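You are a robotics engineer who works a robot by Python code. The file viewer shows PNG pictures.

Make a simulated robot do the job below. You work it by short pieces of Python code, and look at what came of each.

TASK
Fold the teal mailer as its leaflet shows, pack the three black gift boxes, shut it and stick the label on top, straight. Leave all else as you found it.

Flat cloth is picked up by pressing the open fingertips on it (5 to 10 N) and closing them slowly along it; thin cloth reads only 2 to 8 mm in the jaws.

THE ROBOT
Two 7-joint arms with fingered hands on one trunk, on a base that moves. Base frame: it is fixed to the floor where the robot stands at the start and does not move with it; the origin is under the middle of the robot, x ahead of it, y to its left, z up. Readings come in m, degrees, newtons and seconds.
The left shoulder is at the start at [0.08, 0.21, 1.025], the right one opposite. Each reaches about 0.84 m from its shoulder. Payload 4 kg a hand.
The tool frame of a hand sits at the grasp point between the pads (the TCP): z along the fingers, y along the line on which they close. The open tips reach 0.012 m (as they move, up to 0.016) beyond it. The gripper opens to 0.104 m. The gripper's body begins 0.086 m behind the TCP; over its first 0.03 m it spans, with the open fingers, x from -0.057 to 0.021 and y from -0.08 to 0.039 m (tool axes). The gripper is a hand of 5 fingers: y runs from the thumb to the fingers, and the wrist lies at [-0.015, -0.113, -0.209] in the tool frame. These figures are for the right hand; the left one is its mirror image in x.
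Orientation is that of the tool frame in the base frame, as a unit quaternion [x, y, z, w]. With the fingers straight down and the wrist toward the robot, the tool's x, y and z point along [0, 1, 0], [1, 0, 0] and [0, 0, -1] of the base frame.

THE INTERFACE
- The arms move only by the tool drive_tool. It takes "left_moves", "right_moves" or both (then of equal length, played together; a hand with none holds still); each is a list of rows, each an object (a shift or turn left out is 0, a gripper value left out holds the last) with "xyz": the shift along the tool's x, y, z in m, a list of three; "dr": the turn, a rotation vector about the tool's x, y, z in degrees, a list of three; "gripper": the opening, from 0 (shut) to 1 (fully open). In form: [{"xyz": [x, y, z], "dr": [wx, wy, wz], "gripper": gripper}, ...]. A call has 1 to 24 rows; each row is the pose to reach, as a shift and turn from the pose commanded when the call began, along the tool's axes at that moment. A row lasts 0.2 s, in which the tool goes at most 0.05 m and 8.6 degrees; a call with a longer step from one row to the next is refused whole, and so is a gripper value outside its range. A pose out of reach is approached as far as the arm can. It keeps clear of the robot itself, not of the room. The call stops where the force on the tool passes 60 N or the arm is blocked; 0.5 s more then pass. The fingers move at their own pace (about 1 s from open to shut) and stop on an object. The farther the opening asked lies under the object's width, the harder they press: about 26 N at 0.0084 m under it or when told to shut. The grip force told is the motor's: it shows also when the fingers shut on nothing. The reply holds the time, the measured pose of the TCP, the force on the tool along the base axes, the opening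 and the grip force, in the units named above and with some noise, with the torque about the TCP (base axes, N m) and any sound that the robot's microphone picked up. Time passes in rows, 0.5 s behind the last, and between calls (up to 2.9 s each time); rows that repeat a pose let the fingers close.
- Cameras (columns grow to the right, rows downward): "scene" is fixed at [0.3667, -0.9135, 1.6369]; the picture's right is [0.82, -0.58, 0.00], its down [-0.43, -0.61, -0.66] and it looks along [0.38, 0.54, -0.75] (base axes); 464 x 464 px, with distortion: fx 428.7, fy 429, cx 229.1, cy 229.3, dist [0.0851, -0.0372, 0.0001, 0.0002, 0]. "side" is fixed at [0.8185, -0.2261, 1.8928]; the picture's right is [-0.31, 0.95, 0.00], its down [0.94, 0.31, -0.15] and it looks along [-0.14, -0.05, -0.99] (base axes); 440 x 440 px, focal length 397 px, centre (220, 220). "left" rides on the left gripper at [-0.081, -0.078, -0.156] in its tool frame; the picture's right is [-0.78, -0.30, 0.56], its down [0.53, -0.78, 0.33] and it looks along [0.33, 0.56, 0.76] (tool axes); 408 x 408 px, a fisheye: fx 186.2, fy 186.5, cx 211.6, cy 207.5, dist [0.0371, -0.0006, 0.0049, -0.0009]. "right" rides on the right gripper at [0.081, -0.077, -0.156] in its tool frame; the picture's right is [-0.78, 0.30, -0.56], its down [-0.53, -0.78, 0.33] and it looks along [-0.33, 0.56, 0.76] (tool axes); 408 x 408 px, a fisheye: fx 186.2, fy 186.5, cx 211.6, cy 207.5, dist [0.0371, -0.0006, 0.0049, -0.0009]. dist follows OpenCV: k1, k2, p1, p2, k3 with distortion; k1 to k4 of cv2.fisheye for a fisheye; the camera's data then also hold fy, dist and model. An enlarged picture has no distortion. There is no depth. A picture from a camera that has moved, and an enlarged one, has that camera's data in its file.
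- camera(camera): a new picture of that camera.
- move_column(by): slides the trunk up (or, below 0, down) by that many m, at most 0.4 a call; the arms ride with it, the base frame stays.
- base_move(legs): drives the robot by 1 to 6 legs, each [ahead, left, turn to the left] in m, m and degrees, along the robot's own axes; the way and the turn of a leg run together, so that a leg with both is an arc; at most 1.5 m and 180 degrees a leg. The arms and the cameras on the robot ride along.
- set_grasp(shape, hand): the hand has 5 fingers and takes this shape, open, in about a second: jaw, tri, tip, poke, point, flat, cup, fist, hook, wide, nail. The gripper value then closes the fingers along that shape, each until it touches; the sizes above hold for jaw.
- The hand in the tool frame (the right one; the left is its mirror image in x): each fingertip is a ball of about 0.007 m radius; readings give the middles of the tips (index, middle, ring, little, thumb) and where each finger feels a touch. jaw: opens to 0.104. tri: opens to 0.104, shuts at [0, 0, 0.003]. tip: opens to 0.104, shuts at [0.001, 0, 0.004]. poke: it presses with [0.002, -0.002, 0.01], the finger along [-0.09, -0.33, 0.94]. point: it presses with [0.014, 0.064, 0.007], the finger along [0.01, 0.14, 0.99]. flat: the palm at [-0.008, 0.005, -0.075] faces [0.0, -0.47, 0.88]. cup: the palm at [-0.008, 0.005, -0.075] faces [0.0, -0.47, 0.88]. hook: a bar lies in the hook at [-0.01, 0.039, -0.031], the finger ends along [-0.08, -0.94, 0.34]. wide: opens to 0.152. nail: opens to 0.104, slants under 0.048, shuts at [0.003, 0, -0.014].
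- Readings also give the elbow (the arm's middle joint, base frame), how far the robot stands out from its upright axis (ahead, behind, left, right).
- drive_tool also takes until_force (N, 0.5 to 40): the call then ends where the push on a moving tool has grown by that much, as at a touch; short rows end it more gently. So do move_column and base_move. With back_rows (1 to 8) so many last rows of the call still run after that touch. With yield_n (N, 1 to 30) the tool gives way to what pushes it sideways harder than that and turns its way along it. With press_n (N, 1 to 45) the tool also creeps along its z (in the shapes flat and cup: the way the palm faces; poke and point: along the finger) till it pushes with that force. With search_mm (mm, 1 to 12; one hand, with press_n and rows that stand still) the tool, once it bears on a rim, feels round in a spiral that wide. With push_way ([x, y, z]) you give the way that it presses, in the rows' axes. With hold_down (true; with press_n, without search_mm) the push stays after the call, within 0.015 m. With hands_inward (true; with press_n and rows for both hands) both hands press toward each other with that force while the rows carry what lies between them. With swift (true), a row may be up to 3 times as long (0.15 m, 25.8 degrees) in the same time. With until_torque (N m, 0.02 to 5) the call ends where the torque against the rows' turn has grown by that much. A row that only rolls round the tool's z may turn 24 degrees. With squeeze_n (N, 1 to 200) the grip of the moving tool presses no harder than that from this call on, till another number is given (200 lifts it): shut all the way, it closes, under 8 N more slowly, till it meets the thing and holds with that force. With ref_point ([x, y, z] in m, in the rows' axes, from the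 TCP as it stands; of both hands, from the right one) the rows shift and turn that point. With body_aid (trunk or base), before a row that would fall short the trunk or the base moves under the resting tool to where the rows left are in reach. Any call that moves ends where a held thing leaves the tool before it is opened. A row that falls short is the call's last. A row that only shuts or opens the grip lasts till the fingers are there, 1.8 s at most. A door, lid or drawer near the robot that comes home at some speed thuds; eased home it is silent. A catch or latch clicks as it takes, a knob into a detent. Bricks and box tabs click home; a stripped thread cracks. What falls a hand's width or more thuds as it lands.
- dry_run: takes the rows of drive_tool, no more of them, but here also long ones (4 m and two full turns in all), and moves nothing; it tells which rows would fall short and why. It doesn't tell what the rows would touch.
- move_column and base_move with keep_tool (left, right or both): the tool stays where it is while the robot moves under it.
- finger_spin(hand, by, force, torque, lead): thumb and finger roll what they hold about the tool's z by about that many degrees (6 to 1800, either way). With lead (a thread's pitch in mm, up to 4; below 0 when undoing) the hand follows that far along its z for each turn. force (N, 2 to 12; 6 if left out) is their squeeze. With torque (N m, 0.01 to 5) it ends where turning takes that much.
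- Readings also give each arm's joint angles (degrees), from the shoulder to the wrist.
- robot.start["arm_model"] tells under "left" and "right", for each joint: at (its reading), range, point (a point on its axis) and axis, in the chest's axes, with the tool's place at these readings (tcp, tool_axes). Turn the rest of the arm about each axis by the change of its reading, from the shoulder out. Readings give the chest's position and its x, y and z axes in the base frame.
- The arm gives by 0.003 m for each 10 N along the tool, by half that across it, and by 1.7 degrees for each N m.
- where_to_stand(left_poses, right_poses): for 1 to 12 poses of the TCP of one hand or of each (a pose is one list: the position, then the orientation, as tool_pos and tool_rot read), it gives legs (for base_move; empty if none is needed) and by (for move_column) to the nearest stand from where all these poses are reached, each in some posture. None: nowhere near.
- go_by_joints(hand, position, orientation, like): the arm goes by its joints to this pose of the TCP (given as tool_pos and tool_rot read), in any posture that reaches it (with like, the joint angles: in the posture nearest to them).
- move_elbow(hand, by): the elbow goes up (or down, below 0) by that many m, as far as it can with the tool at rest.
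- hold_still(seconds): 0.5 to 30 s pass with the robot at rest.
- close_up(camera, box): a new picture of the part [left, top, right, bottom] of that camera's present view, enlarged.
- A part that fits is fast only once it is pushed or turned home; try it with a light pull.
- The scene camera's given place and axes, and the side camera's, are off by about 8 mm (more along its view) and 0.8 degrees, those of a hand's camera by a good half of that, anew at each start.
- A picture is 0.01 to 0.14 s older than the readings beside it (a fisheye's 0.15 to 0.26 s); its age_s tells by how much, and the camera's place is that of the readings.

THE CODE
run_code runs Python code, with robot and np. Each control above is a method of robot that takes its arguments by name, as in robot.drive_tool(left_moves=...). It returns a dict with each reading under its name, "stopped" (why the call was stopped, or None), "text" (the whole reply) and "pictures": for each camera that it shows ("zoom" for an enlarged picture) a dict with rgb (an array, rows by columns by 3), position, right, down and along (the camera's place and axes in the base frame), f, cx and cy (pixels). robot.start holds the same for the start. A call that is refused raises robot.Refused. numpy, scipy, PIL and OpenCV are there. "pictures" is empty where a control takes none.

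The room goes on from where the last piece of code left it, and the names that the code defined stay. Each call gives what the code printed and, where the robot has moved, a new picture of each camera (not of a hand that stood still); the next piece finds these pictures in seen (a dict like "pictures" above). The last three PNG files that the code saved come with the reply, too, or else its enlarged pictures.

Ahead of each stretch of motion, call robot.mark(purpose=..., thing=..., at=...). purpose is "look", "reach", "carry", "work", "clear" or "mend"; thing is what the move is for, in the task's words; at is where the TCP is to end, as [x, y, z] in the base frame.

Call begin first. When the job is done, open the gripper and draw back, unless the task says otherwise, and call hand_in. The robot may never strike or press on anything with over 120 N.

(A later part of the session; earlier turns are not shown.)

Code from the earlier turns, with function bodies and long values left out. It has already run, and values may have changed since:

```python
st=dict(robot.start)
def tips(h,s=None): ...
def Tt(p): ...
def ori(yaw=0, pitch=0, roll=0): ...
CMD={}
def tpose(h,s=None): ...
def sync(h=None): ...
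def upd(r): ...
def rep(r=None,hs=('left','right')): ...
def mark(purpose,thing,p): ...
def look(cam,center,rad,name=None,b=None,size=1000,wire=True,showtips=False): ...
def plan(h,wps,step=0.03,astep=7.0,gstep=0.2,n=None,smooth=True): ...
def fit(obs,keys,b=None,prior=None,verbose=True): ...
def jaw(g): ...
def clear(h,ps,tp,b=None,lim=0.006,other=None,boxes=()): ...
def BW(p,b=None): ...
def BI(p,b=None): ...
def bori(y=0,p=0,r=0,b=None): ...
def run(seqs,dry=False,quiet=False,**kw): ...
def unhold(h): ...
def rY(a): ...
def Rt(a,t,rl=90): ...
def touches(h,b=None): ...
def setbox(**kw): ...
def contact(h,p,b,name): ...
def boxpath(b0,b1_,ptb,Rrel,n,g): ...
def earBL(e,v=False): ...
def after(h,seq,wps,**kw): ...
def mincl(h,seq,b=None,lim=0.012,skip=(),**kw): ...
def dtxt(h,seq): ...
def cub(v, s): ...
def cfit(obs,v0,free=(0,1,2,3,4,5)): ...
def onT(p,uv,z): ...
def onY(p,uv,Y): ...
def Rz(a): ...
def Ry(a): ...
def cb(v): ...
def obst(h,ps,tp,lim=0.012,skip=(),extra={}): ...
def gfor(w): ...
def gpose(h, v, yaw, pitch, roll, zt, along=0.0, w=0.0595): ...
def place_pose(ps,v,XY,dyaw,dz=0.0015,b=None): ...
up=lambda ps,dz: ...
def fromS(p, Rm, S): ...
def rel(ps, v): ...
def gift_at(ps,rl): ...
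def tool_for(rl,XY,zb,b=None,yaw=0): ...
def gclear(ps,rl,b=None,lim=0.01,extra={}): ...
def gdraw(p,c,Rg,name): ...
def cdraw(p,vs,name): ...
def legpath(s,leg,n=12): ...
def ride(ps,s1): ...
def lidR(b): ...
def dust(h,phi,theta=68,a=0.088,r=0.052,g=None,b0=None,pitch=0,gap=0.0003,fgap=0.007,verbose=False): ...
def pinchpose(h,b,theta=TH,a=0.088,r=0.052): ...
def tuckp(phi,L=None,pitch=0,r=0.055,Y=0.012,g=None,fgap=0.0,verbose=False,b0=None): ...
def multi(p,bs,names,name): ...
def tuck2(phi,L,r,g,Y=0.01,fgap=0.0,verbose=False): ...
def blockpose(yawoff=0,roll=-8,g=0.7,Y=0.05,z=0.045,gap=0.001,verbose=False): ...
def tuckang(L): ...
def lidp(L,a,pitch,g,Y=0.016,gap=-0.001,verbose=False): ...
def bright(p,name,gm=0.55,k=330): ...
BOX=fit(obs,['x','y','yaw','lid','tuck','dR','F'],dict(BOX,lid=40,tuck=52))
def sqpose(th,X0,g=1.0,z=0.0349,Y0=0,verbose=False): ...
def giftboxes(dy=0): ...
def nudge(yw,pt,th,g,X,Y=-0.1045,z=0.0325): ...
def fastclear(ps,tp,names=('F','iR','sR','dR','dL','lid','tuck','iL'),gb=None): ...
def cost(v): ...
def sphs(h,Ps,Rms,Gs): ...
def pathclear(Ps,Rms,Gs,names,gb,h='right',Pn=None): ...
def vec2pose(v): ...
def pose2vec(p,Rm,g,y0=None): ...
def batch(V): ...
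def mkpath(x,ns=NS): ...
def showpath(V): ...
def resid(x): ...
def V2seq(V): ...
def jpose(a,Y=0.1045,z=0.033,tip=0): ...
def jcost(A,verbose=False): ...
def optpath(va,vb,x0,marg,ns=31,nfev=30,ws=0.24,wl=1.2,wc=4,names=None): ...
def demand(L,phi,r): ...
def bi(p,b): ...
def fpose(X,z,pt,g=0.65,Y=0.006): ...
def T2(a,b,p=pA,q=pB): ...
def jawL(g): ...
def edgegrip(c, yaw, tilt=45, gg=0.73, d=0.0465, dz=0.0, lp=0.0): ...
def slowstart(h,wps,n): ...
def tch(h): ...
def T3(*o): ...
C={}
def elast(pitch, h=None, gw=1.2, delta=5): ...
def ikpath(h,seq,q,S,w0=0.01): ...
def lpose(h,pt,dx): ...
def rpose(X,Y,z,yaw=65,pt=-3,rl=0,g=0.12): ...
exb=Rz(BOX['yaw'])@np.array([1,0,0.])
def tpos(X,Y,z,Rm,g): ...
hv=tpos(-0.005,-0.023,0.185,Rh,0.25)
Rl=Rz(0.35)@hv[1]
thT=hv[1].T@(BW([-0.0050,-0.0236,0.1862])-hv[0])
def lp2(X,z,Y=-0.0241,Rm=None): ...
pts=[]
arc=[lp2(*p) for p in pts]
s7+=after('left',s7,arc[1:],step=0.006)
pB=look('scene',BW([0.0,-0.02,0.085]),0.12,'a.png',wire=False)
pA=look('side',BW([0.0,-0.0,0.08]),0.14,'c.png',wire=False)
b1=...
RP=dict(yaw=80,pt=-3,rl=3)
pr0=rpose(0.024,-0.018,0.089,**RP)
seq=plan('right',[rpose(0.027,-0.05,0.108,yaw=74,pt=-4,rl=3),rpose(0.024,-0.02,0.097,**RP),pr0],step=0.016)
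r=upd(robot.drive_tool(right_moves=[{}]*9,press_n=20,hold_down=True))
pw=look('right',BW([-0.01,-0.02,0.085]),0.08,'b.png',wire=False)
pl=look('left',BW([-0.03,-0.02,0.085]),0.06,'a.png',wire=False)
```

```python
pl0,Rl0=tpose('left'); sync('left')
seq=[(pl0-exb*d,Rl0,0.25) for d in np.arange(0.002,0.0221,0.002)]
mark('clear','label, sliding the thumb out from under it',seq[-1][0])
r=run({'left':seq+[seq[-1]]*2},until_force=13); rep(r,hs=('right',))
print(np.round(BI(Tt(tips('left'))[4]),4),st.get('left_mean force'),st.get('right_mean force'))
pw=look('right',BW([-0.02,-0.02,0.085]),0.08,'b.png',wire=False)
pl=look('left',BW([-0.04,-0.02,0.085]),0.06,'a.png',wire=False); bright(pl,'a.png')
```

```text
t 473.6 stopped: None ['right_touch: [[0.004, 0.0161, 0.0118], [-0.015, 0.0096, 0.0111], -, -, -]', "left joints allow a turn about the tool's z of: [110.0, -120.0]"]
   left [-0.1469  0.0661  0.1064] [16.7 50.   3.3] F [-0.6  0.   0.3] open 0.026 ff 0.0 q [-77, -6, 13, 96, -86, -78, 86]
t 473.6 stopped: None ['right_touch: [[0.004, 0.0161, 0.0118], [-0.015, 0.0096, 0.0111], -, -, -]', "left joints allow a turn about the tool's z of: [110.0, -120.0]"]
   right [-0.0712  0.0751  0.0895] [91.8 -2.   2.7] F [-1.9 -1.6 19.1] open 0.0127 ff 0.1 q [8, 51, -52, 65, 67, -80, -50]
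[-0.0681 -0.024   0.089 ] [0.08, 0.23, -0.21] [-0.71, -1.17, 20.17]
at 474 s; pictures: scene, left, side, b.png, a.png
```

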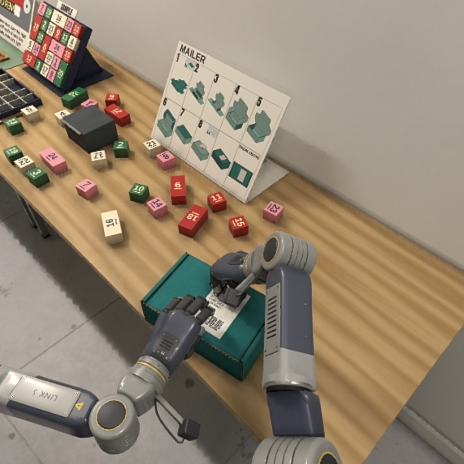

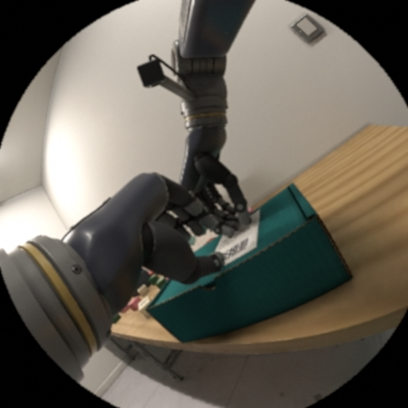

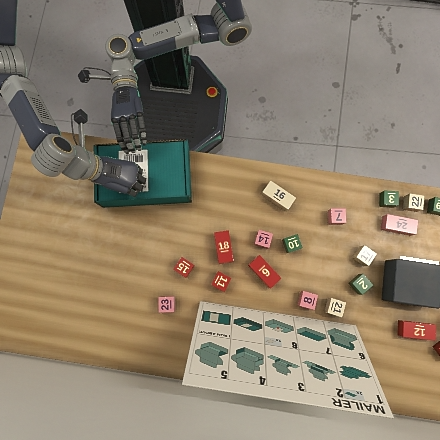

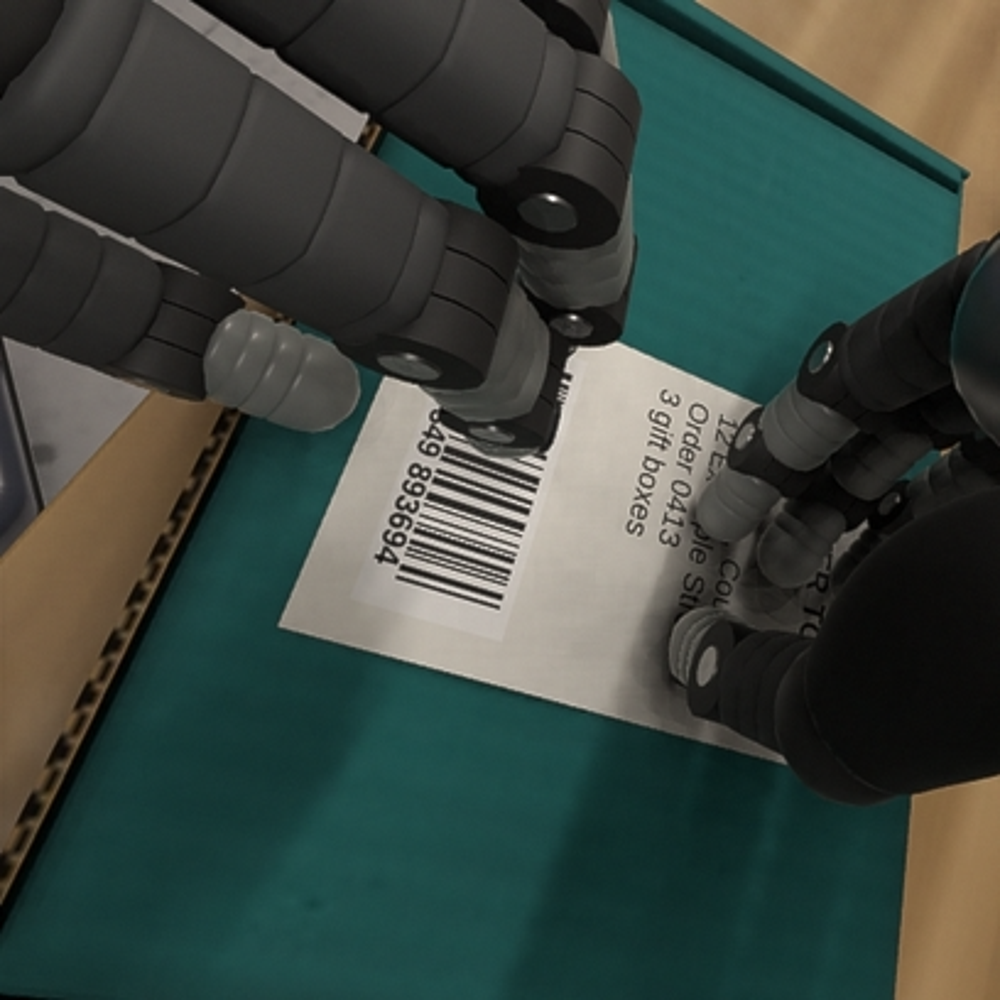

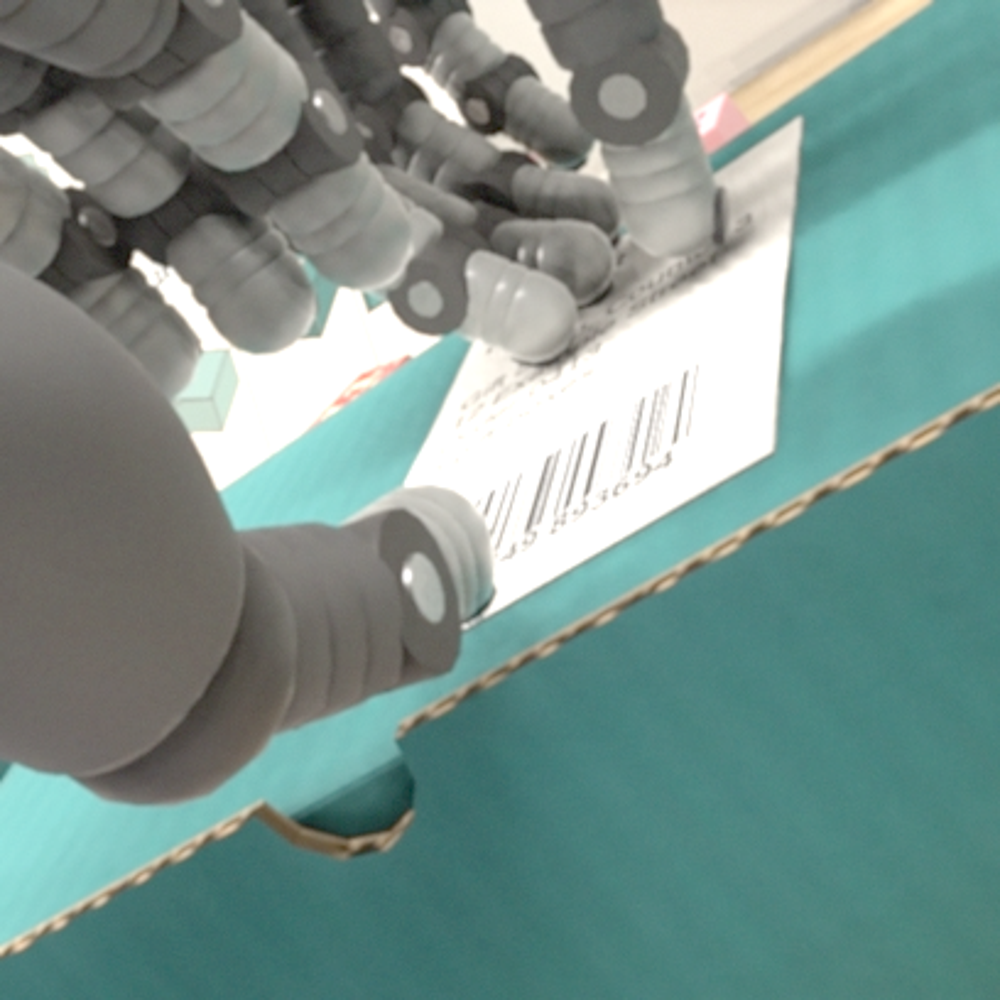

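```python
def fposeL(X,Y,z,pt=52,g=0.06):
    Rm=bori(0,pt,0); tp=jawL(g); return (BW([X,Y,z])-Rm@((tp[0]+tp[1])/2),Rm,g)
pl0,Rl0=tpose('left'); sync('left')
wL=[(pl0-exb*0.02+[0,0,0.004],Rl0,0.2),fposeL(-0.098,-0.01,0.085,51,0.1),fposeL(-0.10,0.0,0.045)]
sL_=plan('left',wL,step=0.015); print(len(sL_),dtxt('left',sL_+[fposeL(-0.08,0,0.045),fposeL(-0.055,0,0.045)]))
print([clear('left',x[:2],jaw(x[2]),lim=0.008) for x in sL_])
print(clear('left',fposeL(-0.085,0,0.045)[:2],jaw(0.06),lim=0.008))
def zs(X): return 0.0795-0.024*(0.074-X)+0.0072
DAB=[(0.041,0.002),(0.041,-0.040),(-0.004,-0.019),(-0.041,-0.040),(-0.041,0.002)]
RP=dict(yaw=80,pt=-4,rl=2)
sD=[]; prev=(0.024,-0.018)
for X,Y in DAB:
    sD+=[rpose(prev[0],prev[1],zs(prev[0])+0.003,**RP),rpose((prev[0]+X)/2,(prev[1]+Y)/2,zs(X)+0.010,**RP),rpose(X,Y,zs(X)+0.005,**RP),rpose(X,Y,zs(X)+0.001,**RP),rpose(X,Y,zs(X)-0.0045,**RP),rpose(X,Y,zs(X)-0.0045,**RP)]; prev=(X,Y)
sD+=[rpose(prev[0],prev[1],zs(prev[0])+0.004,**RP),rpose(prev[0],prev[1]-0.005,zs(prev[0])+0.02,**RP)]
print(len(sD),dtxt('right',sD))
print([ {k:v for k,v in clear('right',x[:2],jaw(0.12),lim=0.0,other=('left',sL_[-1][:2],jaw(0.06))).items()} for x in sD[4::6]])
print(np.round(BI(tpose('right')[0]),4),np.round(BI(rpose(0.024,-0.018,zs(0.024),**RP)[0]),4))
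```

```text
8 every row is in reach
[{'thbT:F': 8}, {}, {}, {}, {}, {}, {}, {}]
{'idx2:F': 0, 'idxT:F': 0, 'mid2:F': -2, 'midT:F': 0, 'rng2:F': 2, 'rngT:F': 2, 'mid2:lid': 3, 'rng2:lid': 7, 'idx2:tuck': 2, 'idxT:tuck': 2, 'mid2:tuck': 1, 'midT:tuck': 2, 'rng2:tuck': 4, 'rngT:tuck': 4}
32 every row is in reach
[{'idx2:lid': 0, 'idxT:lid': -4, 'mid2:lid': -2, 'midT:lid': -5, 'rngT:lid': -2, 'thbT:lid': -2}, {'idx2:lid': 0, 'idxT:lid': -4, 'mid2:lid': -2, 'midT:lid': -5, 'rngT:lid': -2, 'thbT:lid': -2}, {'idx2:lid': 0, 'idxT:lid': -4, 'mid2:lid': -2, 'midT:lid': -5, 'rngT:lid': -2, 'thbT:lid': -1}, {'idx2:lid': 0, 'idxT:lid': -4, 'mid2:lid': -2, 'midT:lid': -5, 'rngT:lid': -2, 'thbT:lid': -1}, {'idx2:lid': 0, 'idxT:lid': -4, 'mid2:lid': -2, 'midT:lid': -5, 'rngT:lid': -2, 'thbT:lid': -1, 'OTHER idxT/mid2': 37}]
[ 0.0194 -0.0306  0.0895] [ 0.0195 -0.0303  0.0904]
at 474 s; pictures: scene, side
```

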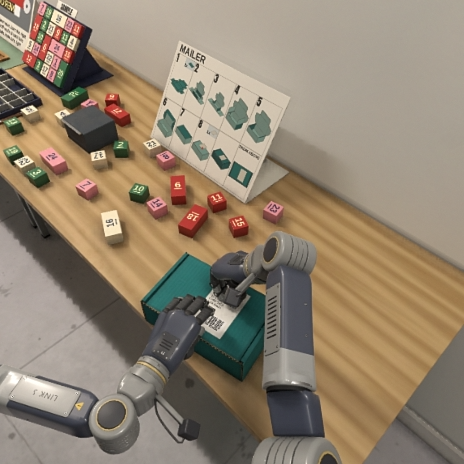

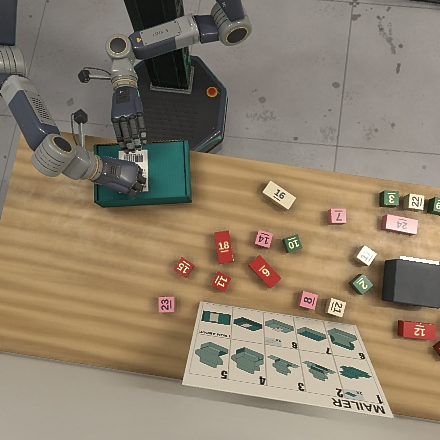

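```python
unhold('right')
s0=plan('right',[rpose(0.024,-0.018,zs(0.024)+0.005,**RP),rpose(0.033,-0.008,zs(0.041)+0.010,**RP),rpose(0.041,0.002,zs(0.041)+0.007,**RP)],step=0.008)
mark('work','label on the lid, pressing its corners',rpose(-0.041,0.002,zs(-0.041),**RP)[0])
r=run({'left':sL_+[sL_[-1]],'right':s0}); sync('right'); sync('left')
print(np.round([BI(Tt(t)) for t in tips('right')[:2]],4).tolist())
if not r.get('failed') and abs(np.array(st['right_force'])[2])<2.5:
    # one call per press would add pauses; the first press is run alone to read its force
    r=run({'right':sD[3:6]}); print(st.get('right_mean force'))
pw=look('right',BW([0.0,-0.02,0.08]),0.09,'a.png',wire=False)
```

```text
t 476.5 stopped: None ["left joints allow a turn about the tool's z of: [230.0, -100.0]", "right joints allow a turn about the tool's z of: [180.0, -50.0]"]
   left [-0.2036  0.0753  0.0389] [11.7 52.1  0.1] F [-0.2 -1.2 -0.1] open 0.005 ff 0.0 q [-86, -15, 8, 89, -88, -87, 107]
   right [-0.0604  0.0978  0.0972] [92.5 -4.9  2.8] F [-0.5 -0.5 -0.2] open 0.0119 ff 0.0 q [2, 56, -51, 60, 67, -80, -48]
[[0.0302, 0.003, 0.0921], [0.0474, 0.0009, 0.091]]
t 477.6 stopped: None ['right_touch: [[0.0018, 0.0131, 0.0111], [-0.0156, 0.009, 0.0111], -, -, -]', "right joints allow a turn about the tool's z of: [180.0, -50.0]"]
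   right [-0.0594  0.1006  0.0892] [92.  -3.8  1.8] F [-0.1  0.9  7.3] open 0.0125 ff 0.1 q [2, 55, -51, 59, 66, -78, -50]
[-0.71, -1.17, 20.17]
at 478 s; pictures: scene, right, left, side, a.png
```

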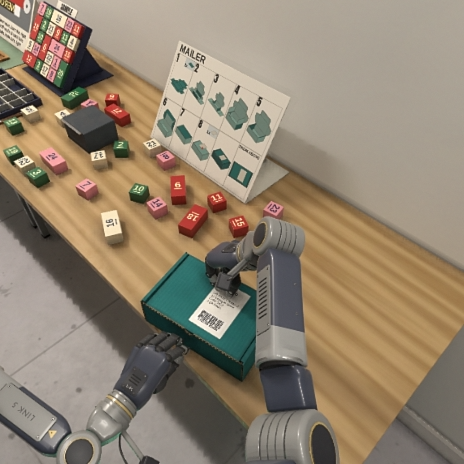

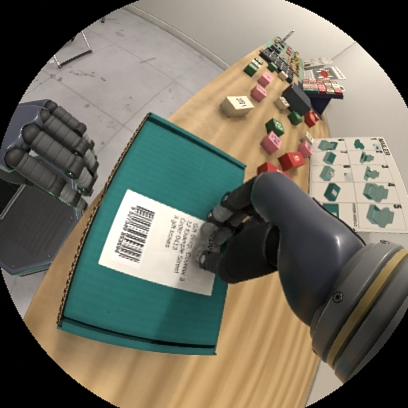

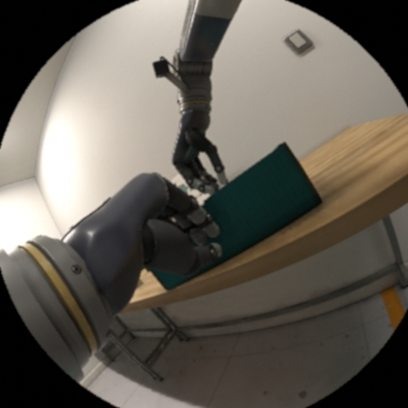

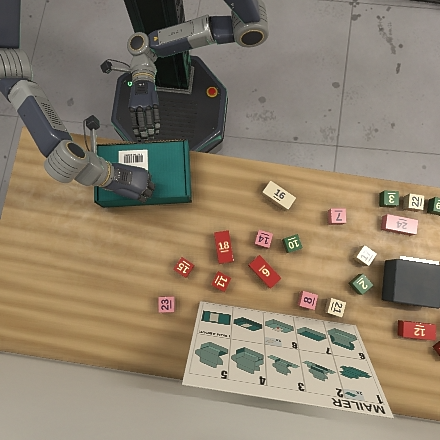

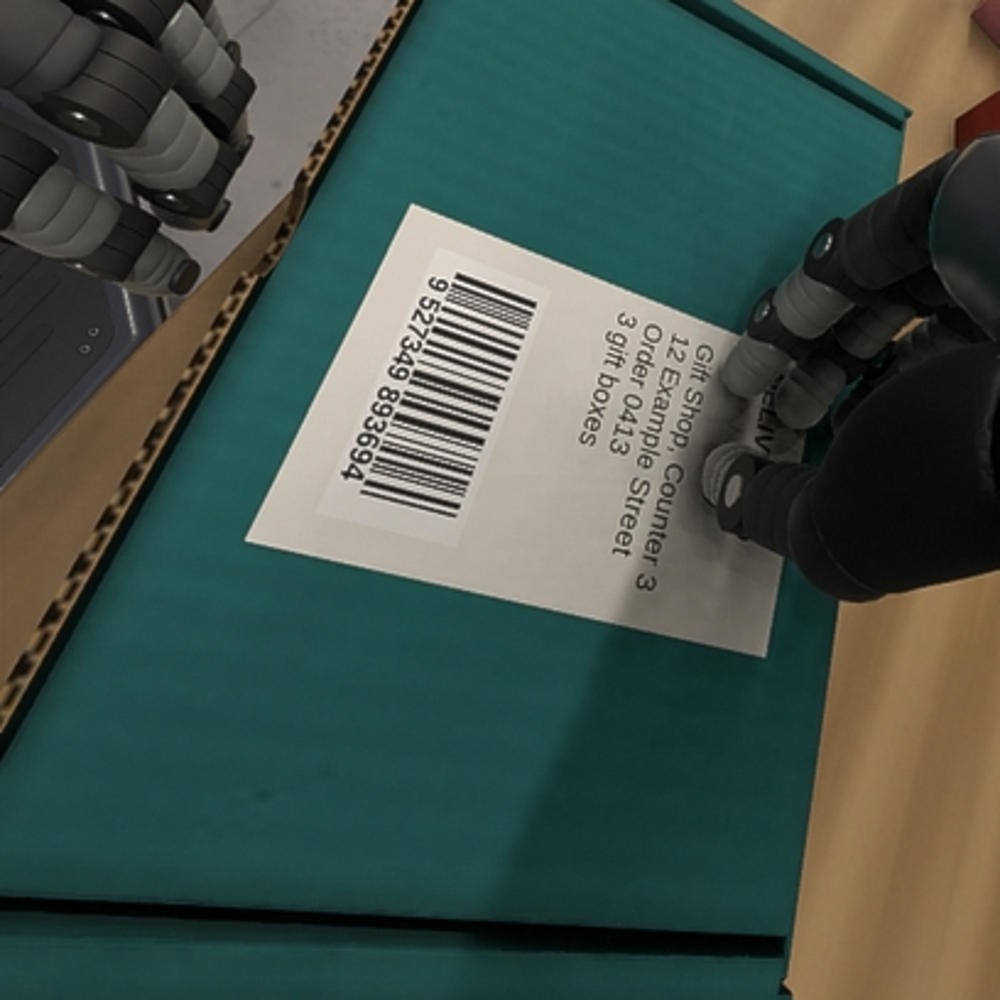

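```python
sD=[]; prev=DAB[0]
for X,Y in DAB[1:]:
    sD+=[rpose(prev[0],prev[1],zs(prev[0])+0.006,**RP),rpose((prev[0]+X)/2,(prev[1]+Y)/2,zs(X)+0.011,**RP),rpose(X,Y,zs(X)+0.008,**RP),rpose(X,Y,zs(X)+0.001,**RP),rpose(X,Y,zs(X)-0.0065,**RP),rpose(X,Y,zs(X)-0.0065,**RP)]; prev=(X,Y)
r=run({'right':sD+[]})
print(np.round([BI(Tt(t)) for t in tips('right')[:2]],4).tolist())
pw=look('right',BW([0.0,-0.02,0.08]),0.09,'a.png',wire=False)
pA=look('side',BW([0.0,-0.0,0.08]),0.14,'c.png',wire=False)
```

```text
!! off right [0.0009 0.0012 0.0047] 0.4
t 482.6 stopped: None ['right_touch: [[0.0015, 0.0126, 0.0111], [-0.0144, 0.0092, 0.0115], -, -, -]', "right joints allow a turn about the tool's z of: [120.0, -130.0]"]
   right [-0.1381  0.0825  0.0871] [91.9 -3.7  1.8] F [-0.7  0.8  9.7] open 0.0131 ff 0.0 q [12, 43, -56, 82, 59, -82, -40]
[[-0.0489, 0.0028, 0.083], [-0.0319, 0.0002, 0.0825]]
at 483 s; pictures: scene, right, side, a.png, c.png
```

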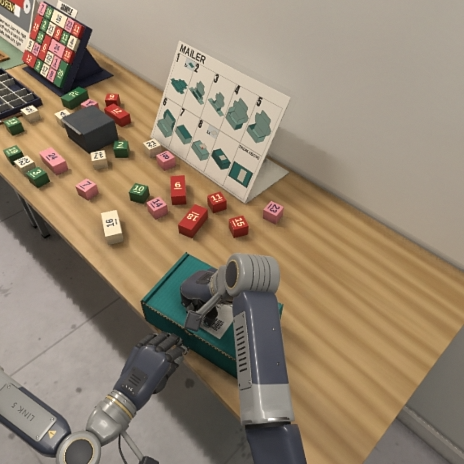

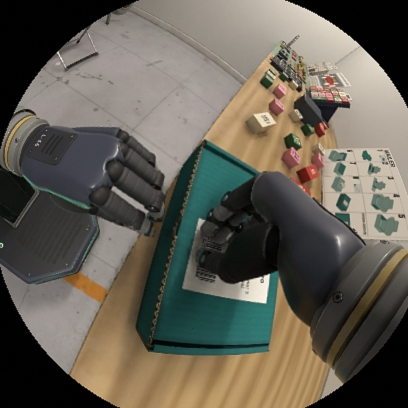

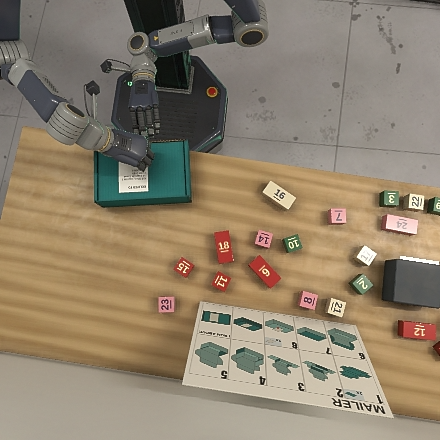

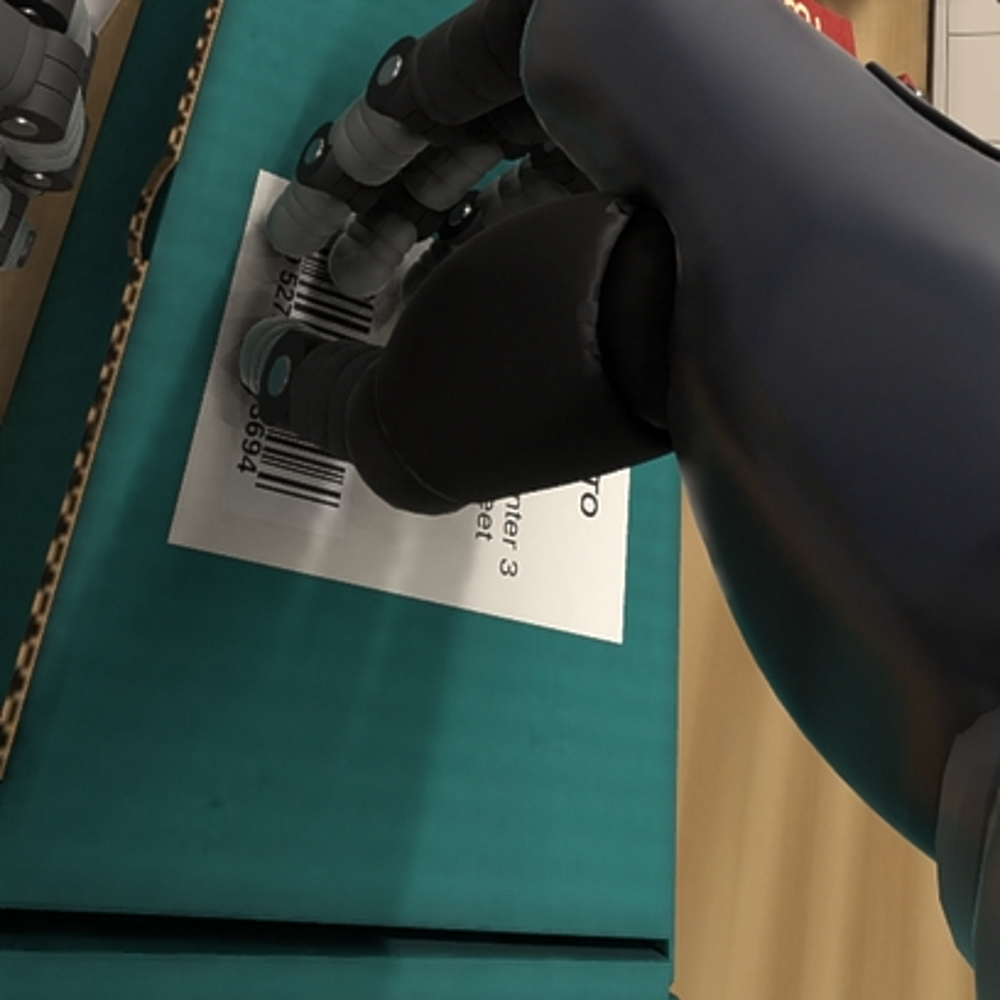

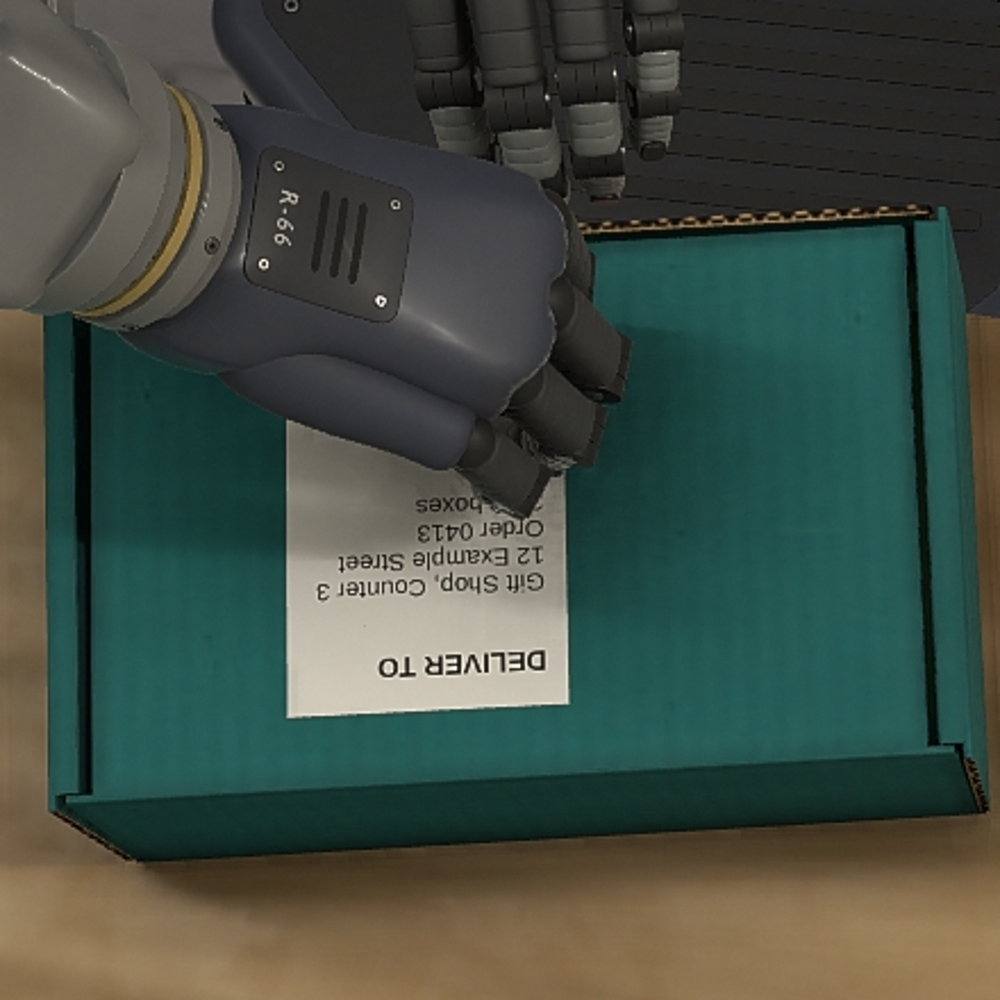

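```python
X,Y=DAB[-1]
sR_=plan('right',[rpose(X,Y,zs(X)+0.012,**RP)],step=0.009)
sR_+=after('right',sR_,[(rpose(X,Y-0.04,0.135,**RP)[0],bori(70,-2,1),0.3),([-0.09,-0.12,0.17],ori(50,5,0),0.7),([-0.10,-0.27,0.17],ori(20,10,0),1.0)],step=0.035)
sL_=[fposeL(x_,-0.003,0.045) for x_ in (-0.099,-0.097,-0.094,-0.090,-0.085,-0.079,-0.073,-0.067,-0.061,-0.057,-0.057)]
sL2=after('left',sL_,[fposeL(-0.075,0.0,0.048),fposeL(-0.095,0.03,0.09,50,0.3),(BW([-0.10,0.14,0.17]),bori(-5,42,0),0.8),([-0.17,0.36,0.19],ori(5,35,0),1.0)],step=0.03)
print(len(sR_),len(sL_),len(sL2)); bN=dict(BOX); bN['x']+=exb[0]*0.03; bN['y']+=exb[1]*0.03
print([{k:v for k,v in clear('left',x[:2],jaw(x[2]),b=bN,lim=0.008).items()} for x in sL2],[obst('left',x[:2],jaw(x[2]),0.02) for x in sL2])
ok=run({'left':list(sL_),'right':list(sR_)},dry=True); print(dtxt('left',sL_+sL2))
if ok:
    mark('mend','mailer, slid back from the table\'s edge',sL_[-1][0])
    r=run({'left':list(sL_),'right':list(sR_)})
pA=look('side',BW([0.03,-0.0,0.08]),0.16,'a.png',wire=False)
```

```text
14 11 13
[{}, {}, {}, {}, {}, {}, {}, {}, {}, {}, {}, {}, {}] [{}, {}, {}, {}, {}, {}, {}, {}, {}, {}, {}, {}, {}]
14 rows; dry: ['every row is in reach']
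every row is in reach
t 486.4 stopped: None ['left_touch: [-, [0.0118, 0.0304, 0.0004], -, -, -]', "left joints allow a turn about the tool's z of: [90.0, -110.0]", "right joints allow a turn about the tool's z of: [90.0, -190.0]"]
   left [-0.1592  0.0801  0.0389] [12.4 52.1  0.1] F [-1.  -0.1  0.8] open 0.0044 ff 0.1 q [-83, -13, 15, 87, -89, -77, 106]
   right [-0.1018 -0.2723  0.1721] [19.8 10.  -0.3] F [-0.2  0.2 -0.8] open 0.1038 ff 0.0 q [64, 22, -36, 115, 42, -90, -26]
at 486 s; pictures: scene, right, left, side, a.png
```

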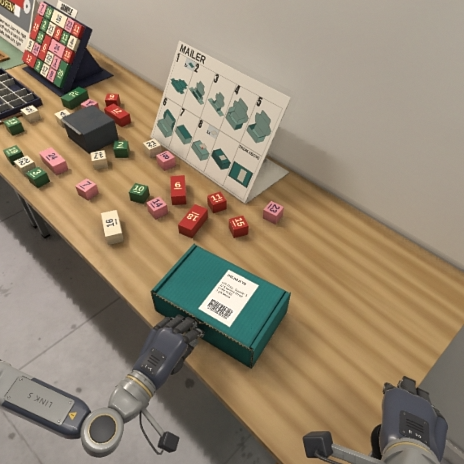

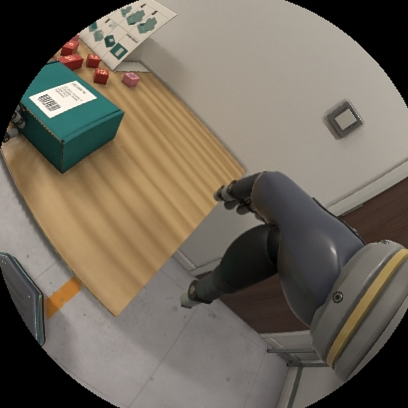

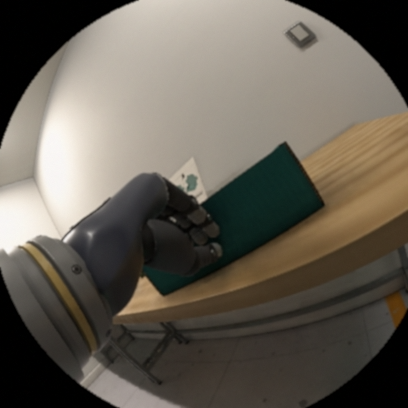

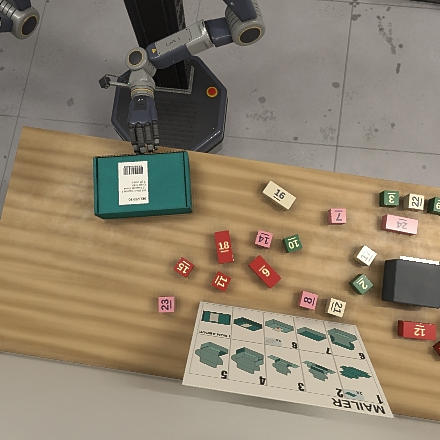

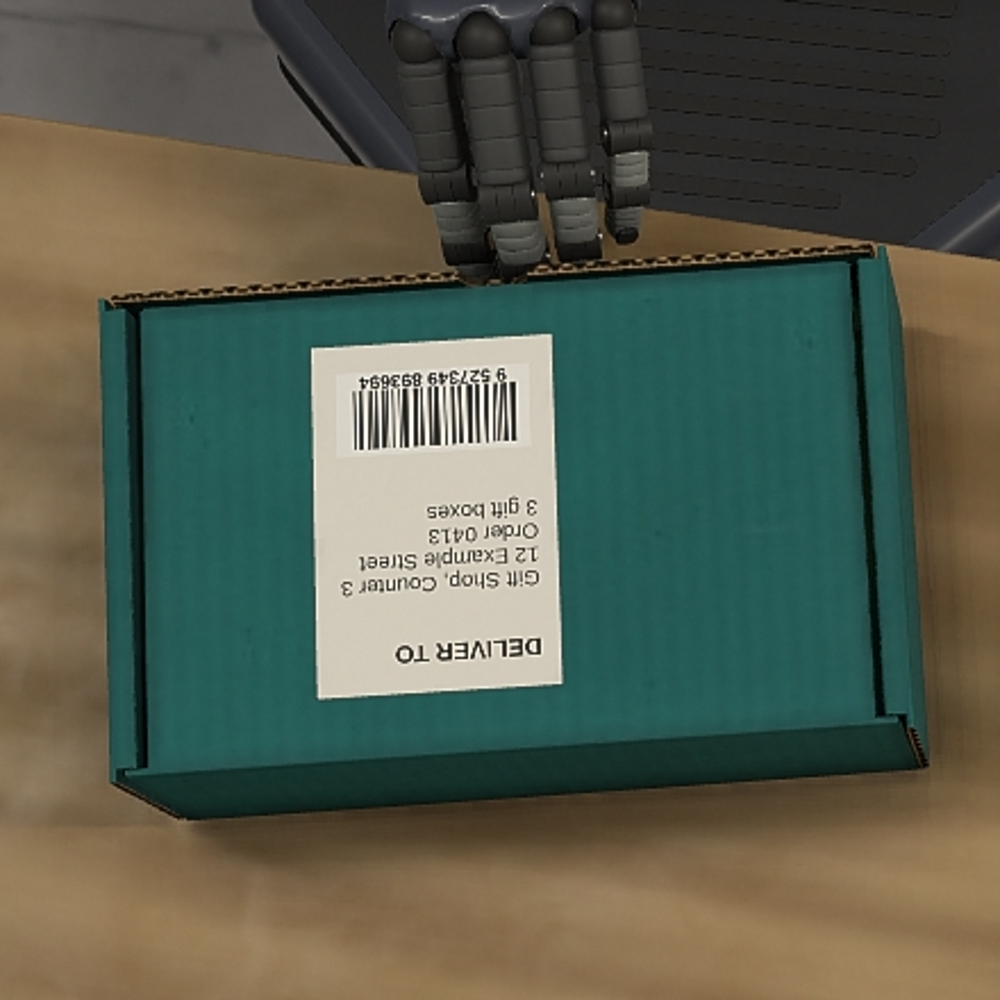

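```python
mark('clear','finished mailer',sL2[-1][0])
r=run({'left':list(sL2)})
BOX.update(x=bN['x'],y=bN['y'])
pA=look('side',BW([0.0,0.0,0.08]),0.16,'a.png',wire=False); bright(pA,'a.png')
pB=look('scene',BW([0.0,0.0,0.05]),0.16,'b.png',wire=False); bright(pB,'b.png')
pw=look('right',BW([0.0,-0.02,0.06]),0.15,'c.png',wire=False); bright(pw,'c.png')
```

```text
!! off left [-0.0004  0.004  -0.0006] 0.2
t 490.1 stopped: None ["left joints allow a turn about the tool's z of: [0.0, -310.0]"]
   left [-0.1704  0.364   0.1894] [ 5.2 35.1 -0.1] F [ 0.1  0.6 -0.2] open 0.1027 ff 0.0 q [-58, -67, 59, 129, -4, -21, 61]
at 490 s; pictures: scene, left, side, a.png, b.png, c.png
```

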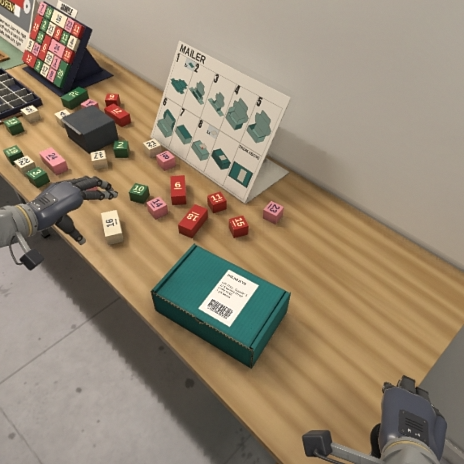

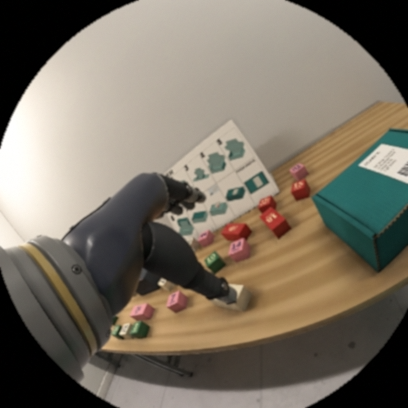

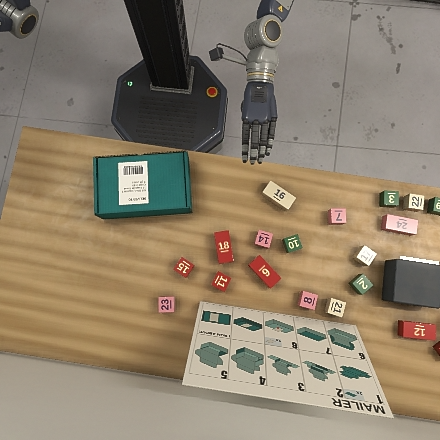

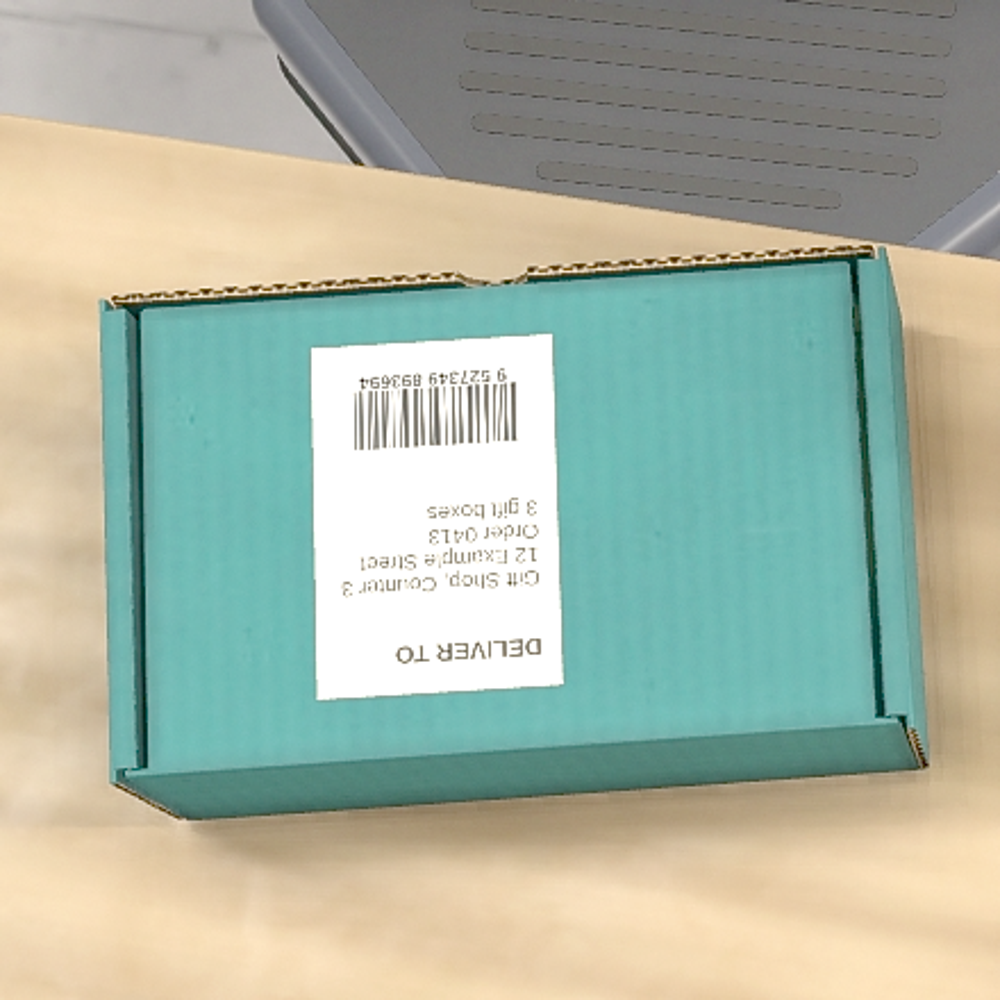

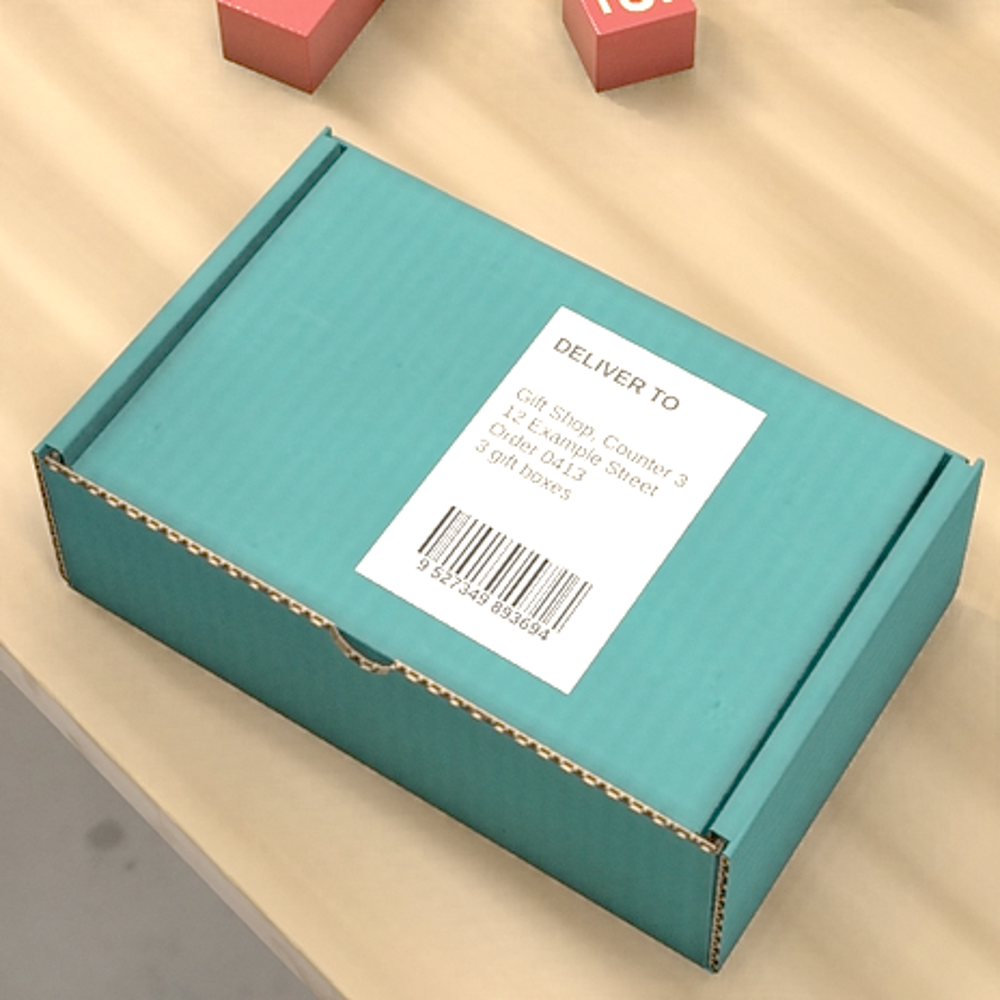

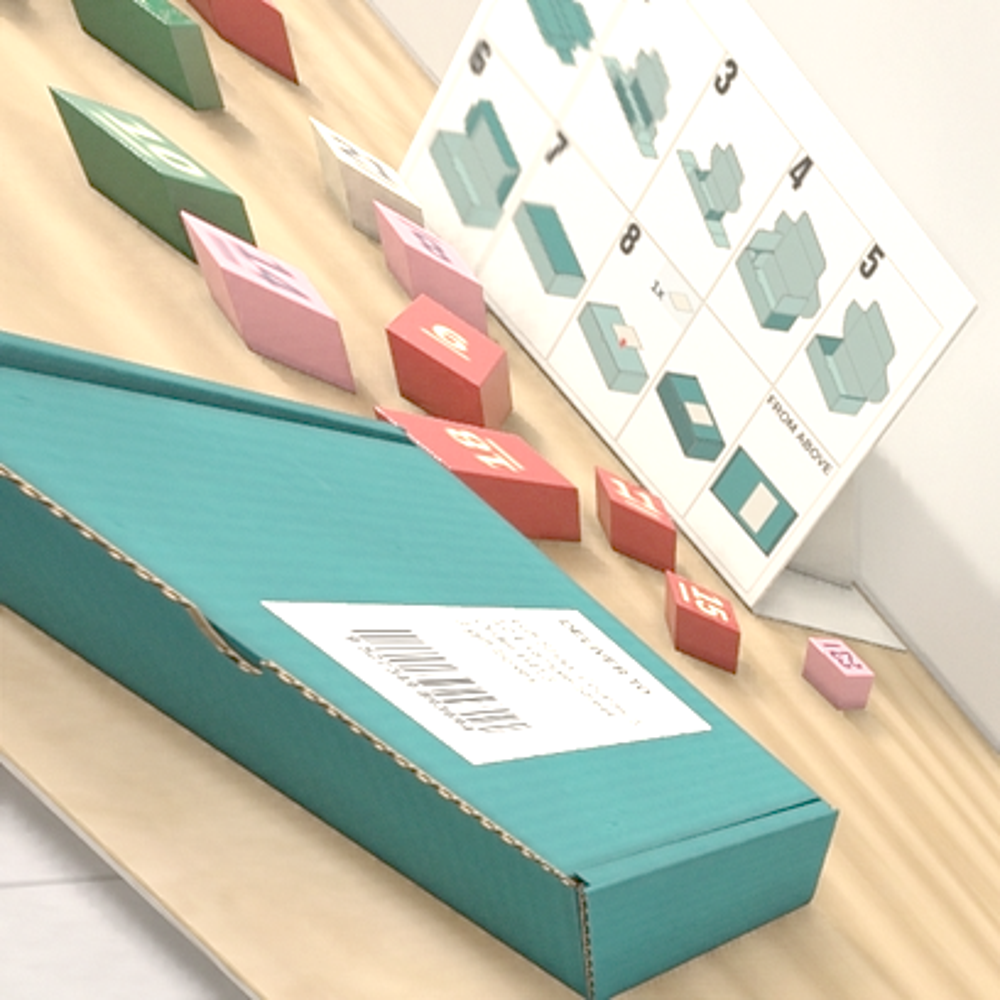

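```python
obs=[(pB,(716,970),'oR',(-0.0775,-0.1225)),(pB,(716,850),'F',(-0.1535,-0.1197)),(pB,(984,462),'oR',(0.0775,-0.201)),(pB,(328,126),'oL',(0.0775,0.201)),(pB,(35,451),'oL',(-0.0775,0.201)),(pB,(70,585),'oL',(-0.0775,0.1225)),(pB,(947,454),'lid',(0.1545,-0.1115)),(pB,(347,148),'lid',(0.1545,0.1115)),
(pA,(141,311),'lid',(0.3035,-0.1115)),(pA,(850,261),'lid',(0.3035,0.1115)),(pA,(874,249),'F',(-0.1535,0.1197)),(pA,(112,300),'F',(-0.1535,-0.1197)),(pA,(147,768),'lid',(0.1545,-0.1115)),(pA,(876,717),'lid',(0.1545,0.1115))]
bF=fit(obs,['x','y','yaw','F','lid','B'])
for n,a,b in [('FR',(311,349),(570,694)),('FL',(552,334),(355,570)),('BL',(564,684),(562,306)),('BR',(317,699),(767,413))]:
    X,rr=T3((pA,a),(pB,b)); C[n]=bi(X,bF); print(n,np.round(C[n],4),rr)
d=(C['BR']+C['BL']-C['FR']-C['FL'])/2; print('centre',np.round(sum(C[k] for k in('FR','FL','BL','BR'))/4,4),'yaw %.2f'%np.degrees(np.arctan2(d[1],d[0])))
from PIL import Image
ims=[]
for cam in ('scene','side'):
    a=robot.start['pictures'][cam]['rgb']; b=robot.camera(camera=cam)['pictures'][cam]['rgb']
    ims.append(np.hstack([np.array(Image.fromarray(np.uint8(x)).resize((700,700),Image.LANCZOS)) for x in (a,b)]))
Image.fromarray(np.vstack(ims)).save('a.png')
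```

```text
{'x': (-0.0647, 0.5), 'y': (0.1068, 0.4), 'yaw': (12.8559, 0.1), 'F': (88.8446, 0.6), 'lid': (89.2134, 0.9), 'B': (92.1643, 0.6)}
res mm [0.9 0.1 2.2 1.1 1.1 0.5 2.  1.4 1.1 1.4 1.2 1.  1.9 0.9]
FR [-0.0583 -0.059   0.0761] [0.1 0.1]
FL [-0.0578  0.0174  0.0761] [0.1 0.1]
BL [0.0562 0.0165 0.0796] [0. 0.]
BR [ 0.0555 -0.0598  0.0802] [0.2 0.2]
centre [-0.0011 -0.0212  0.078 ] yaw -0.44
at 490 s; pictures: a.png
```

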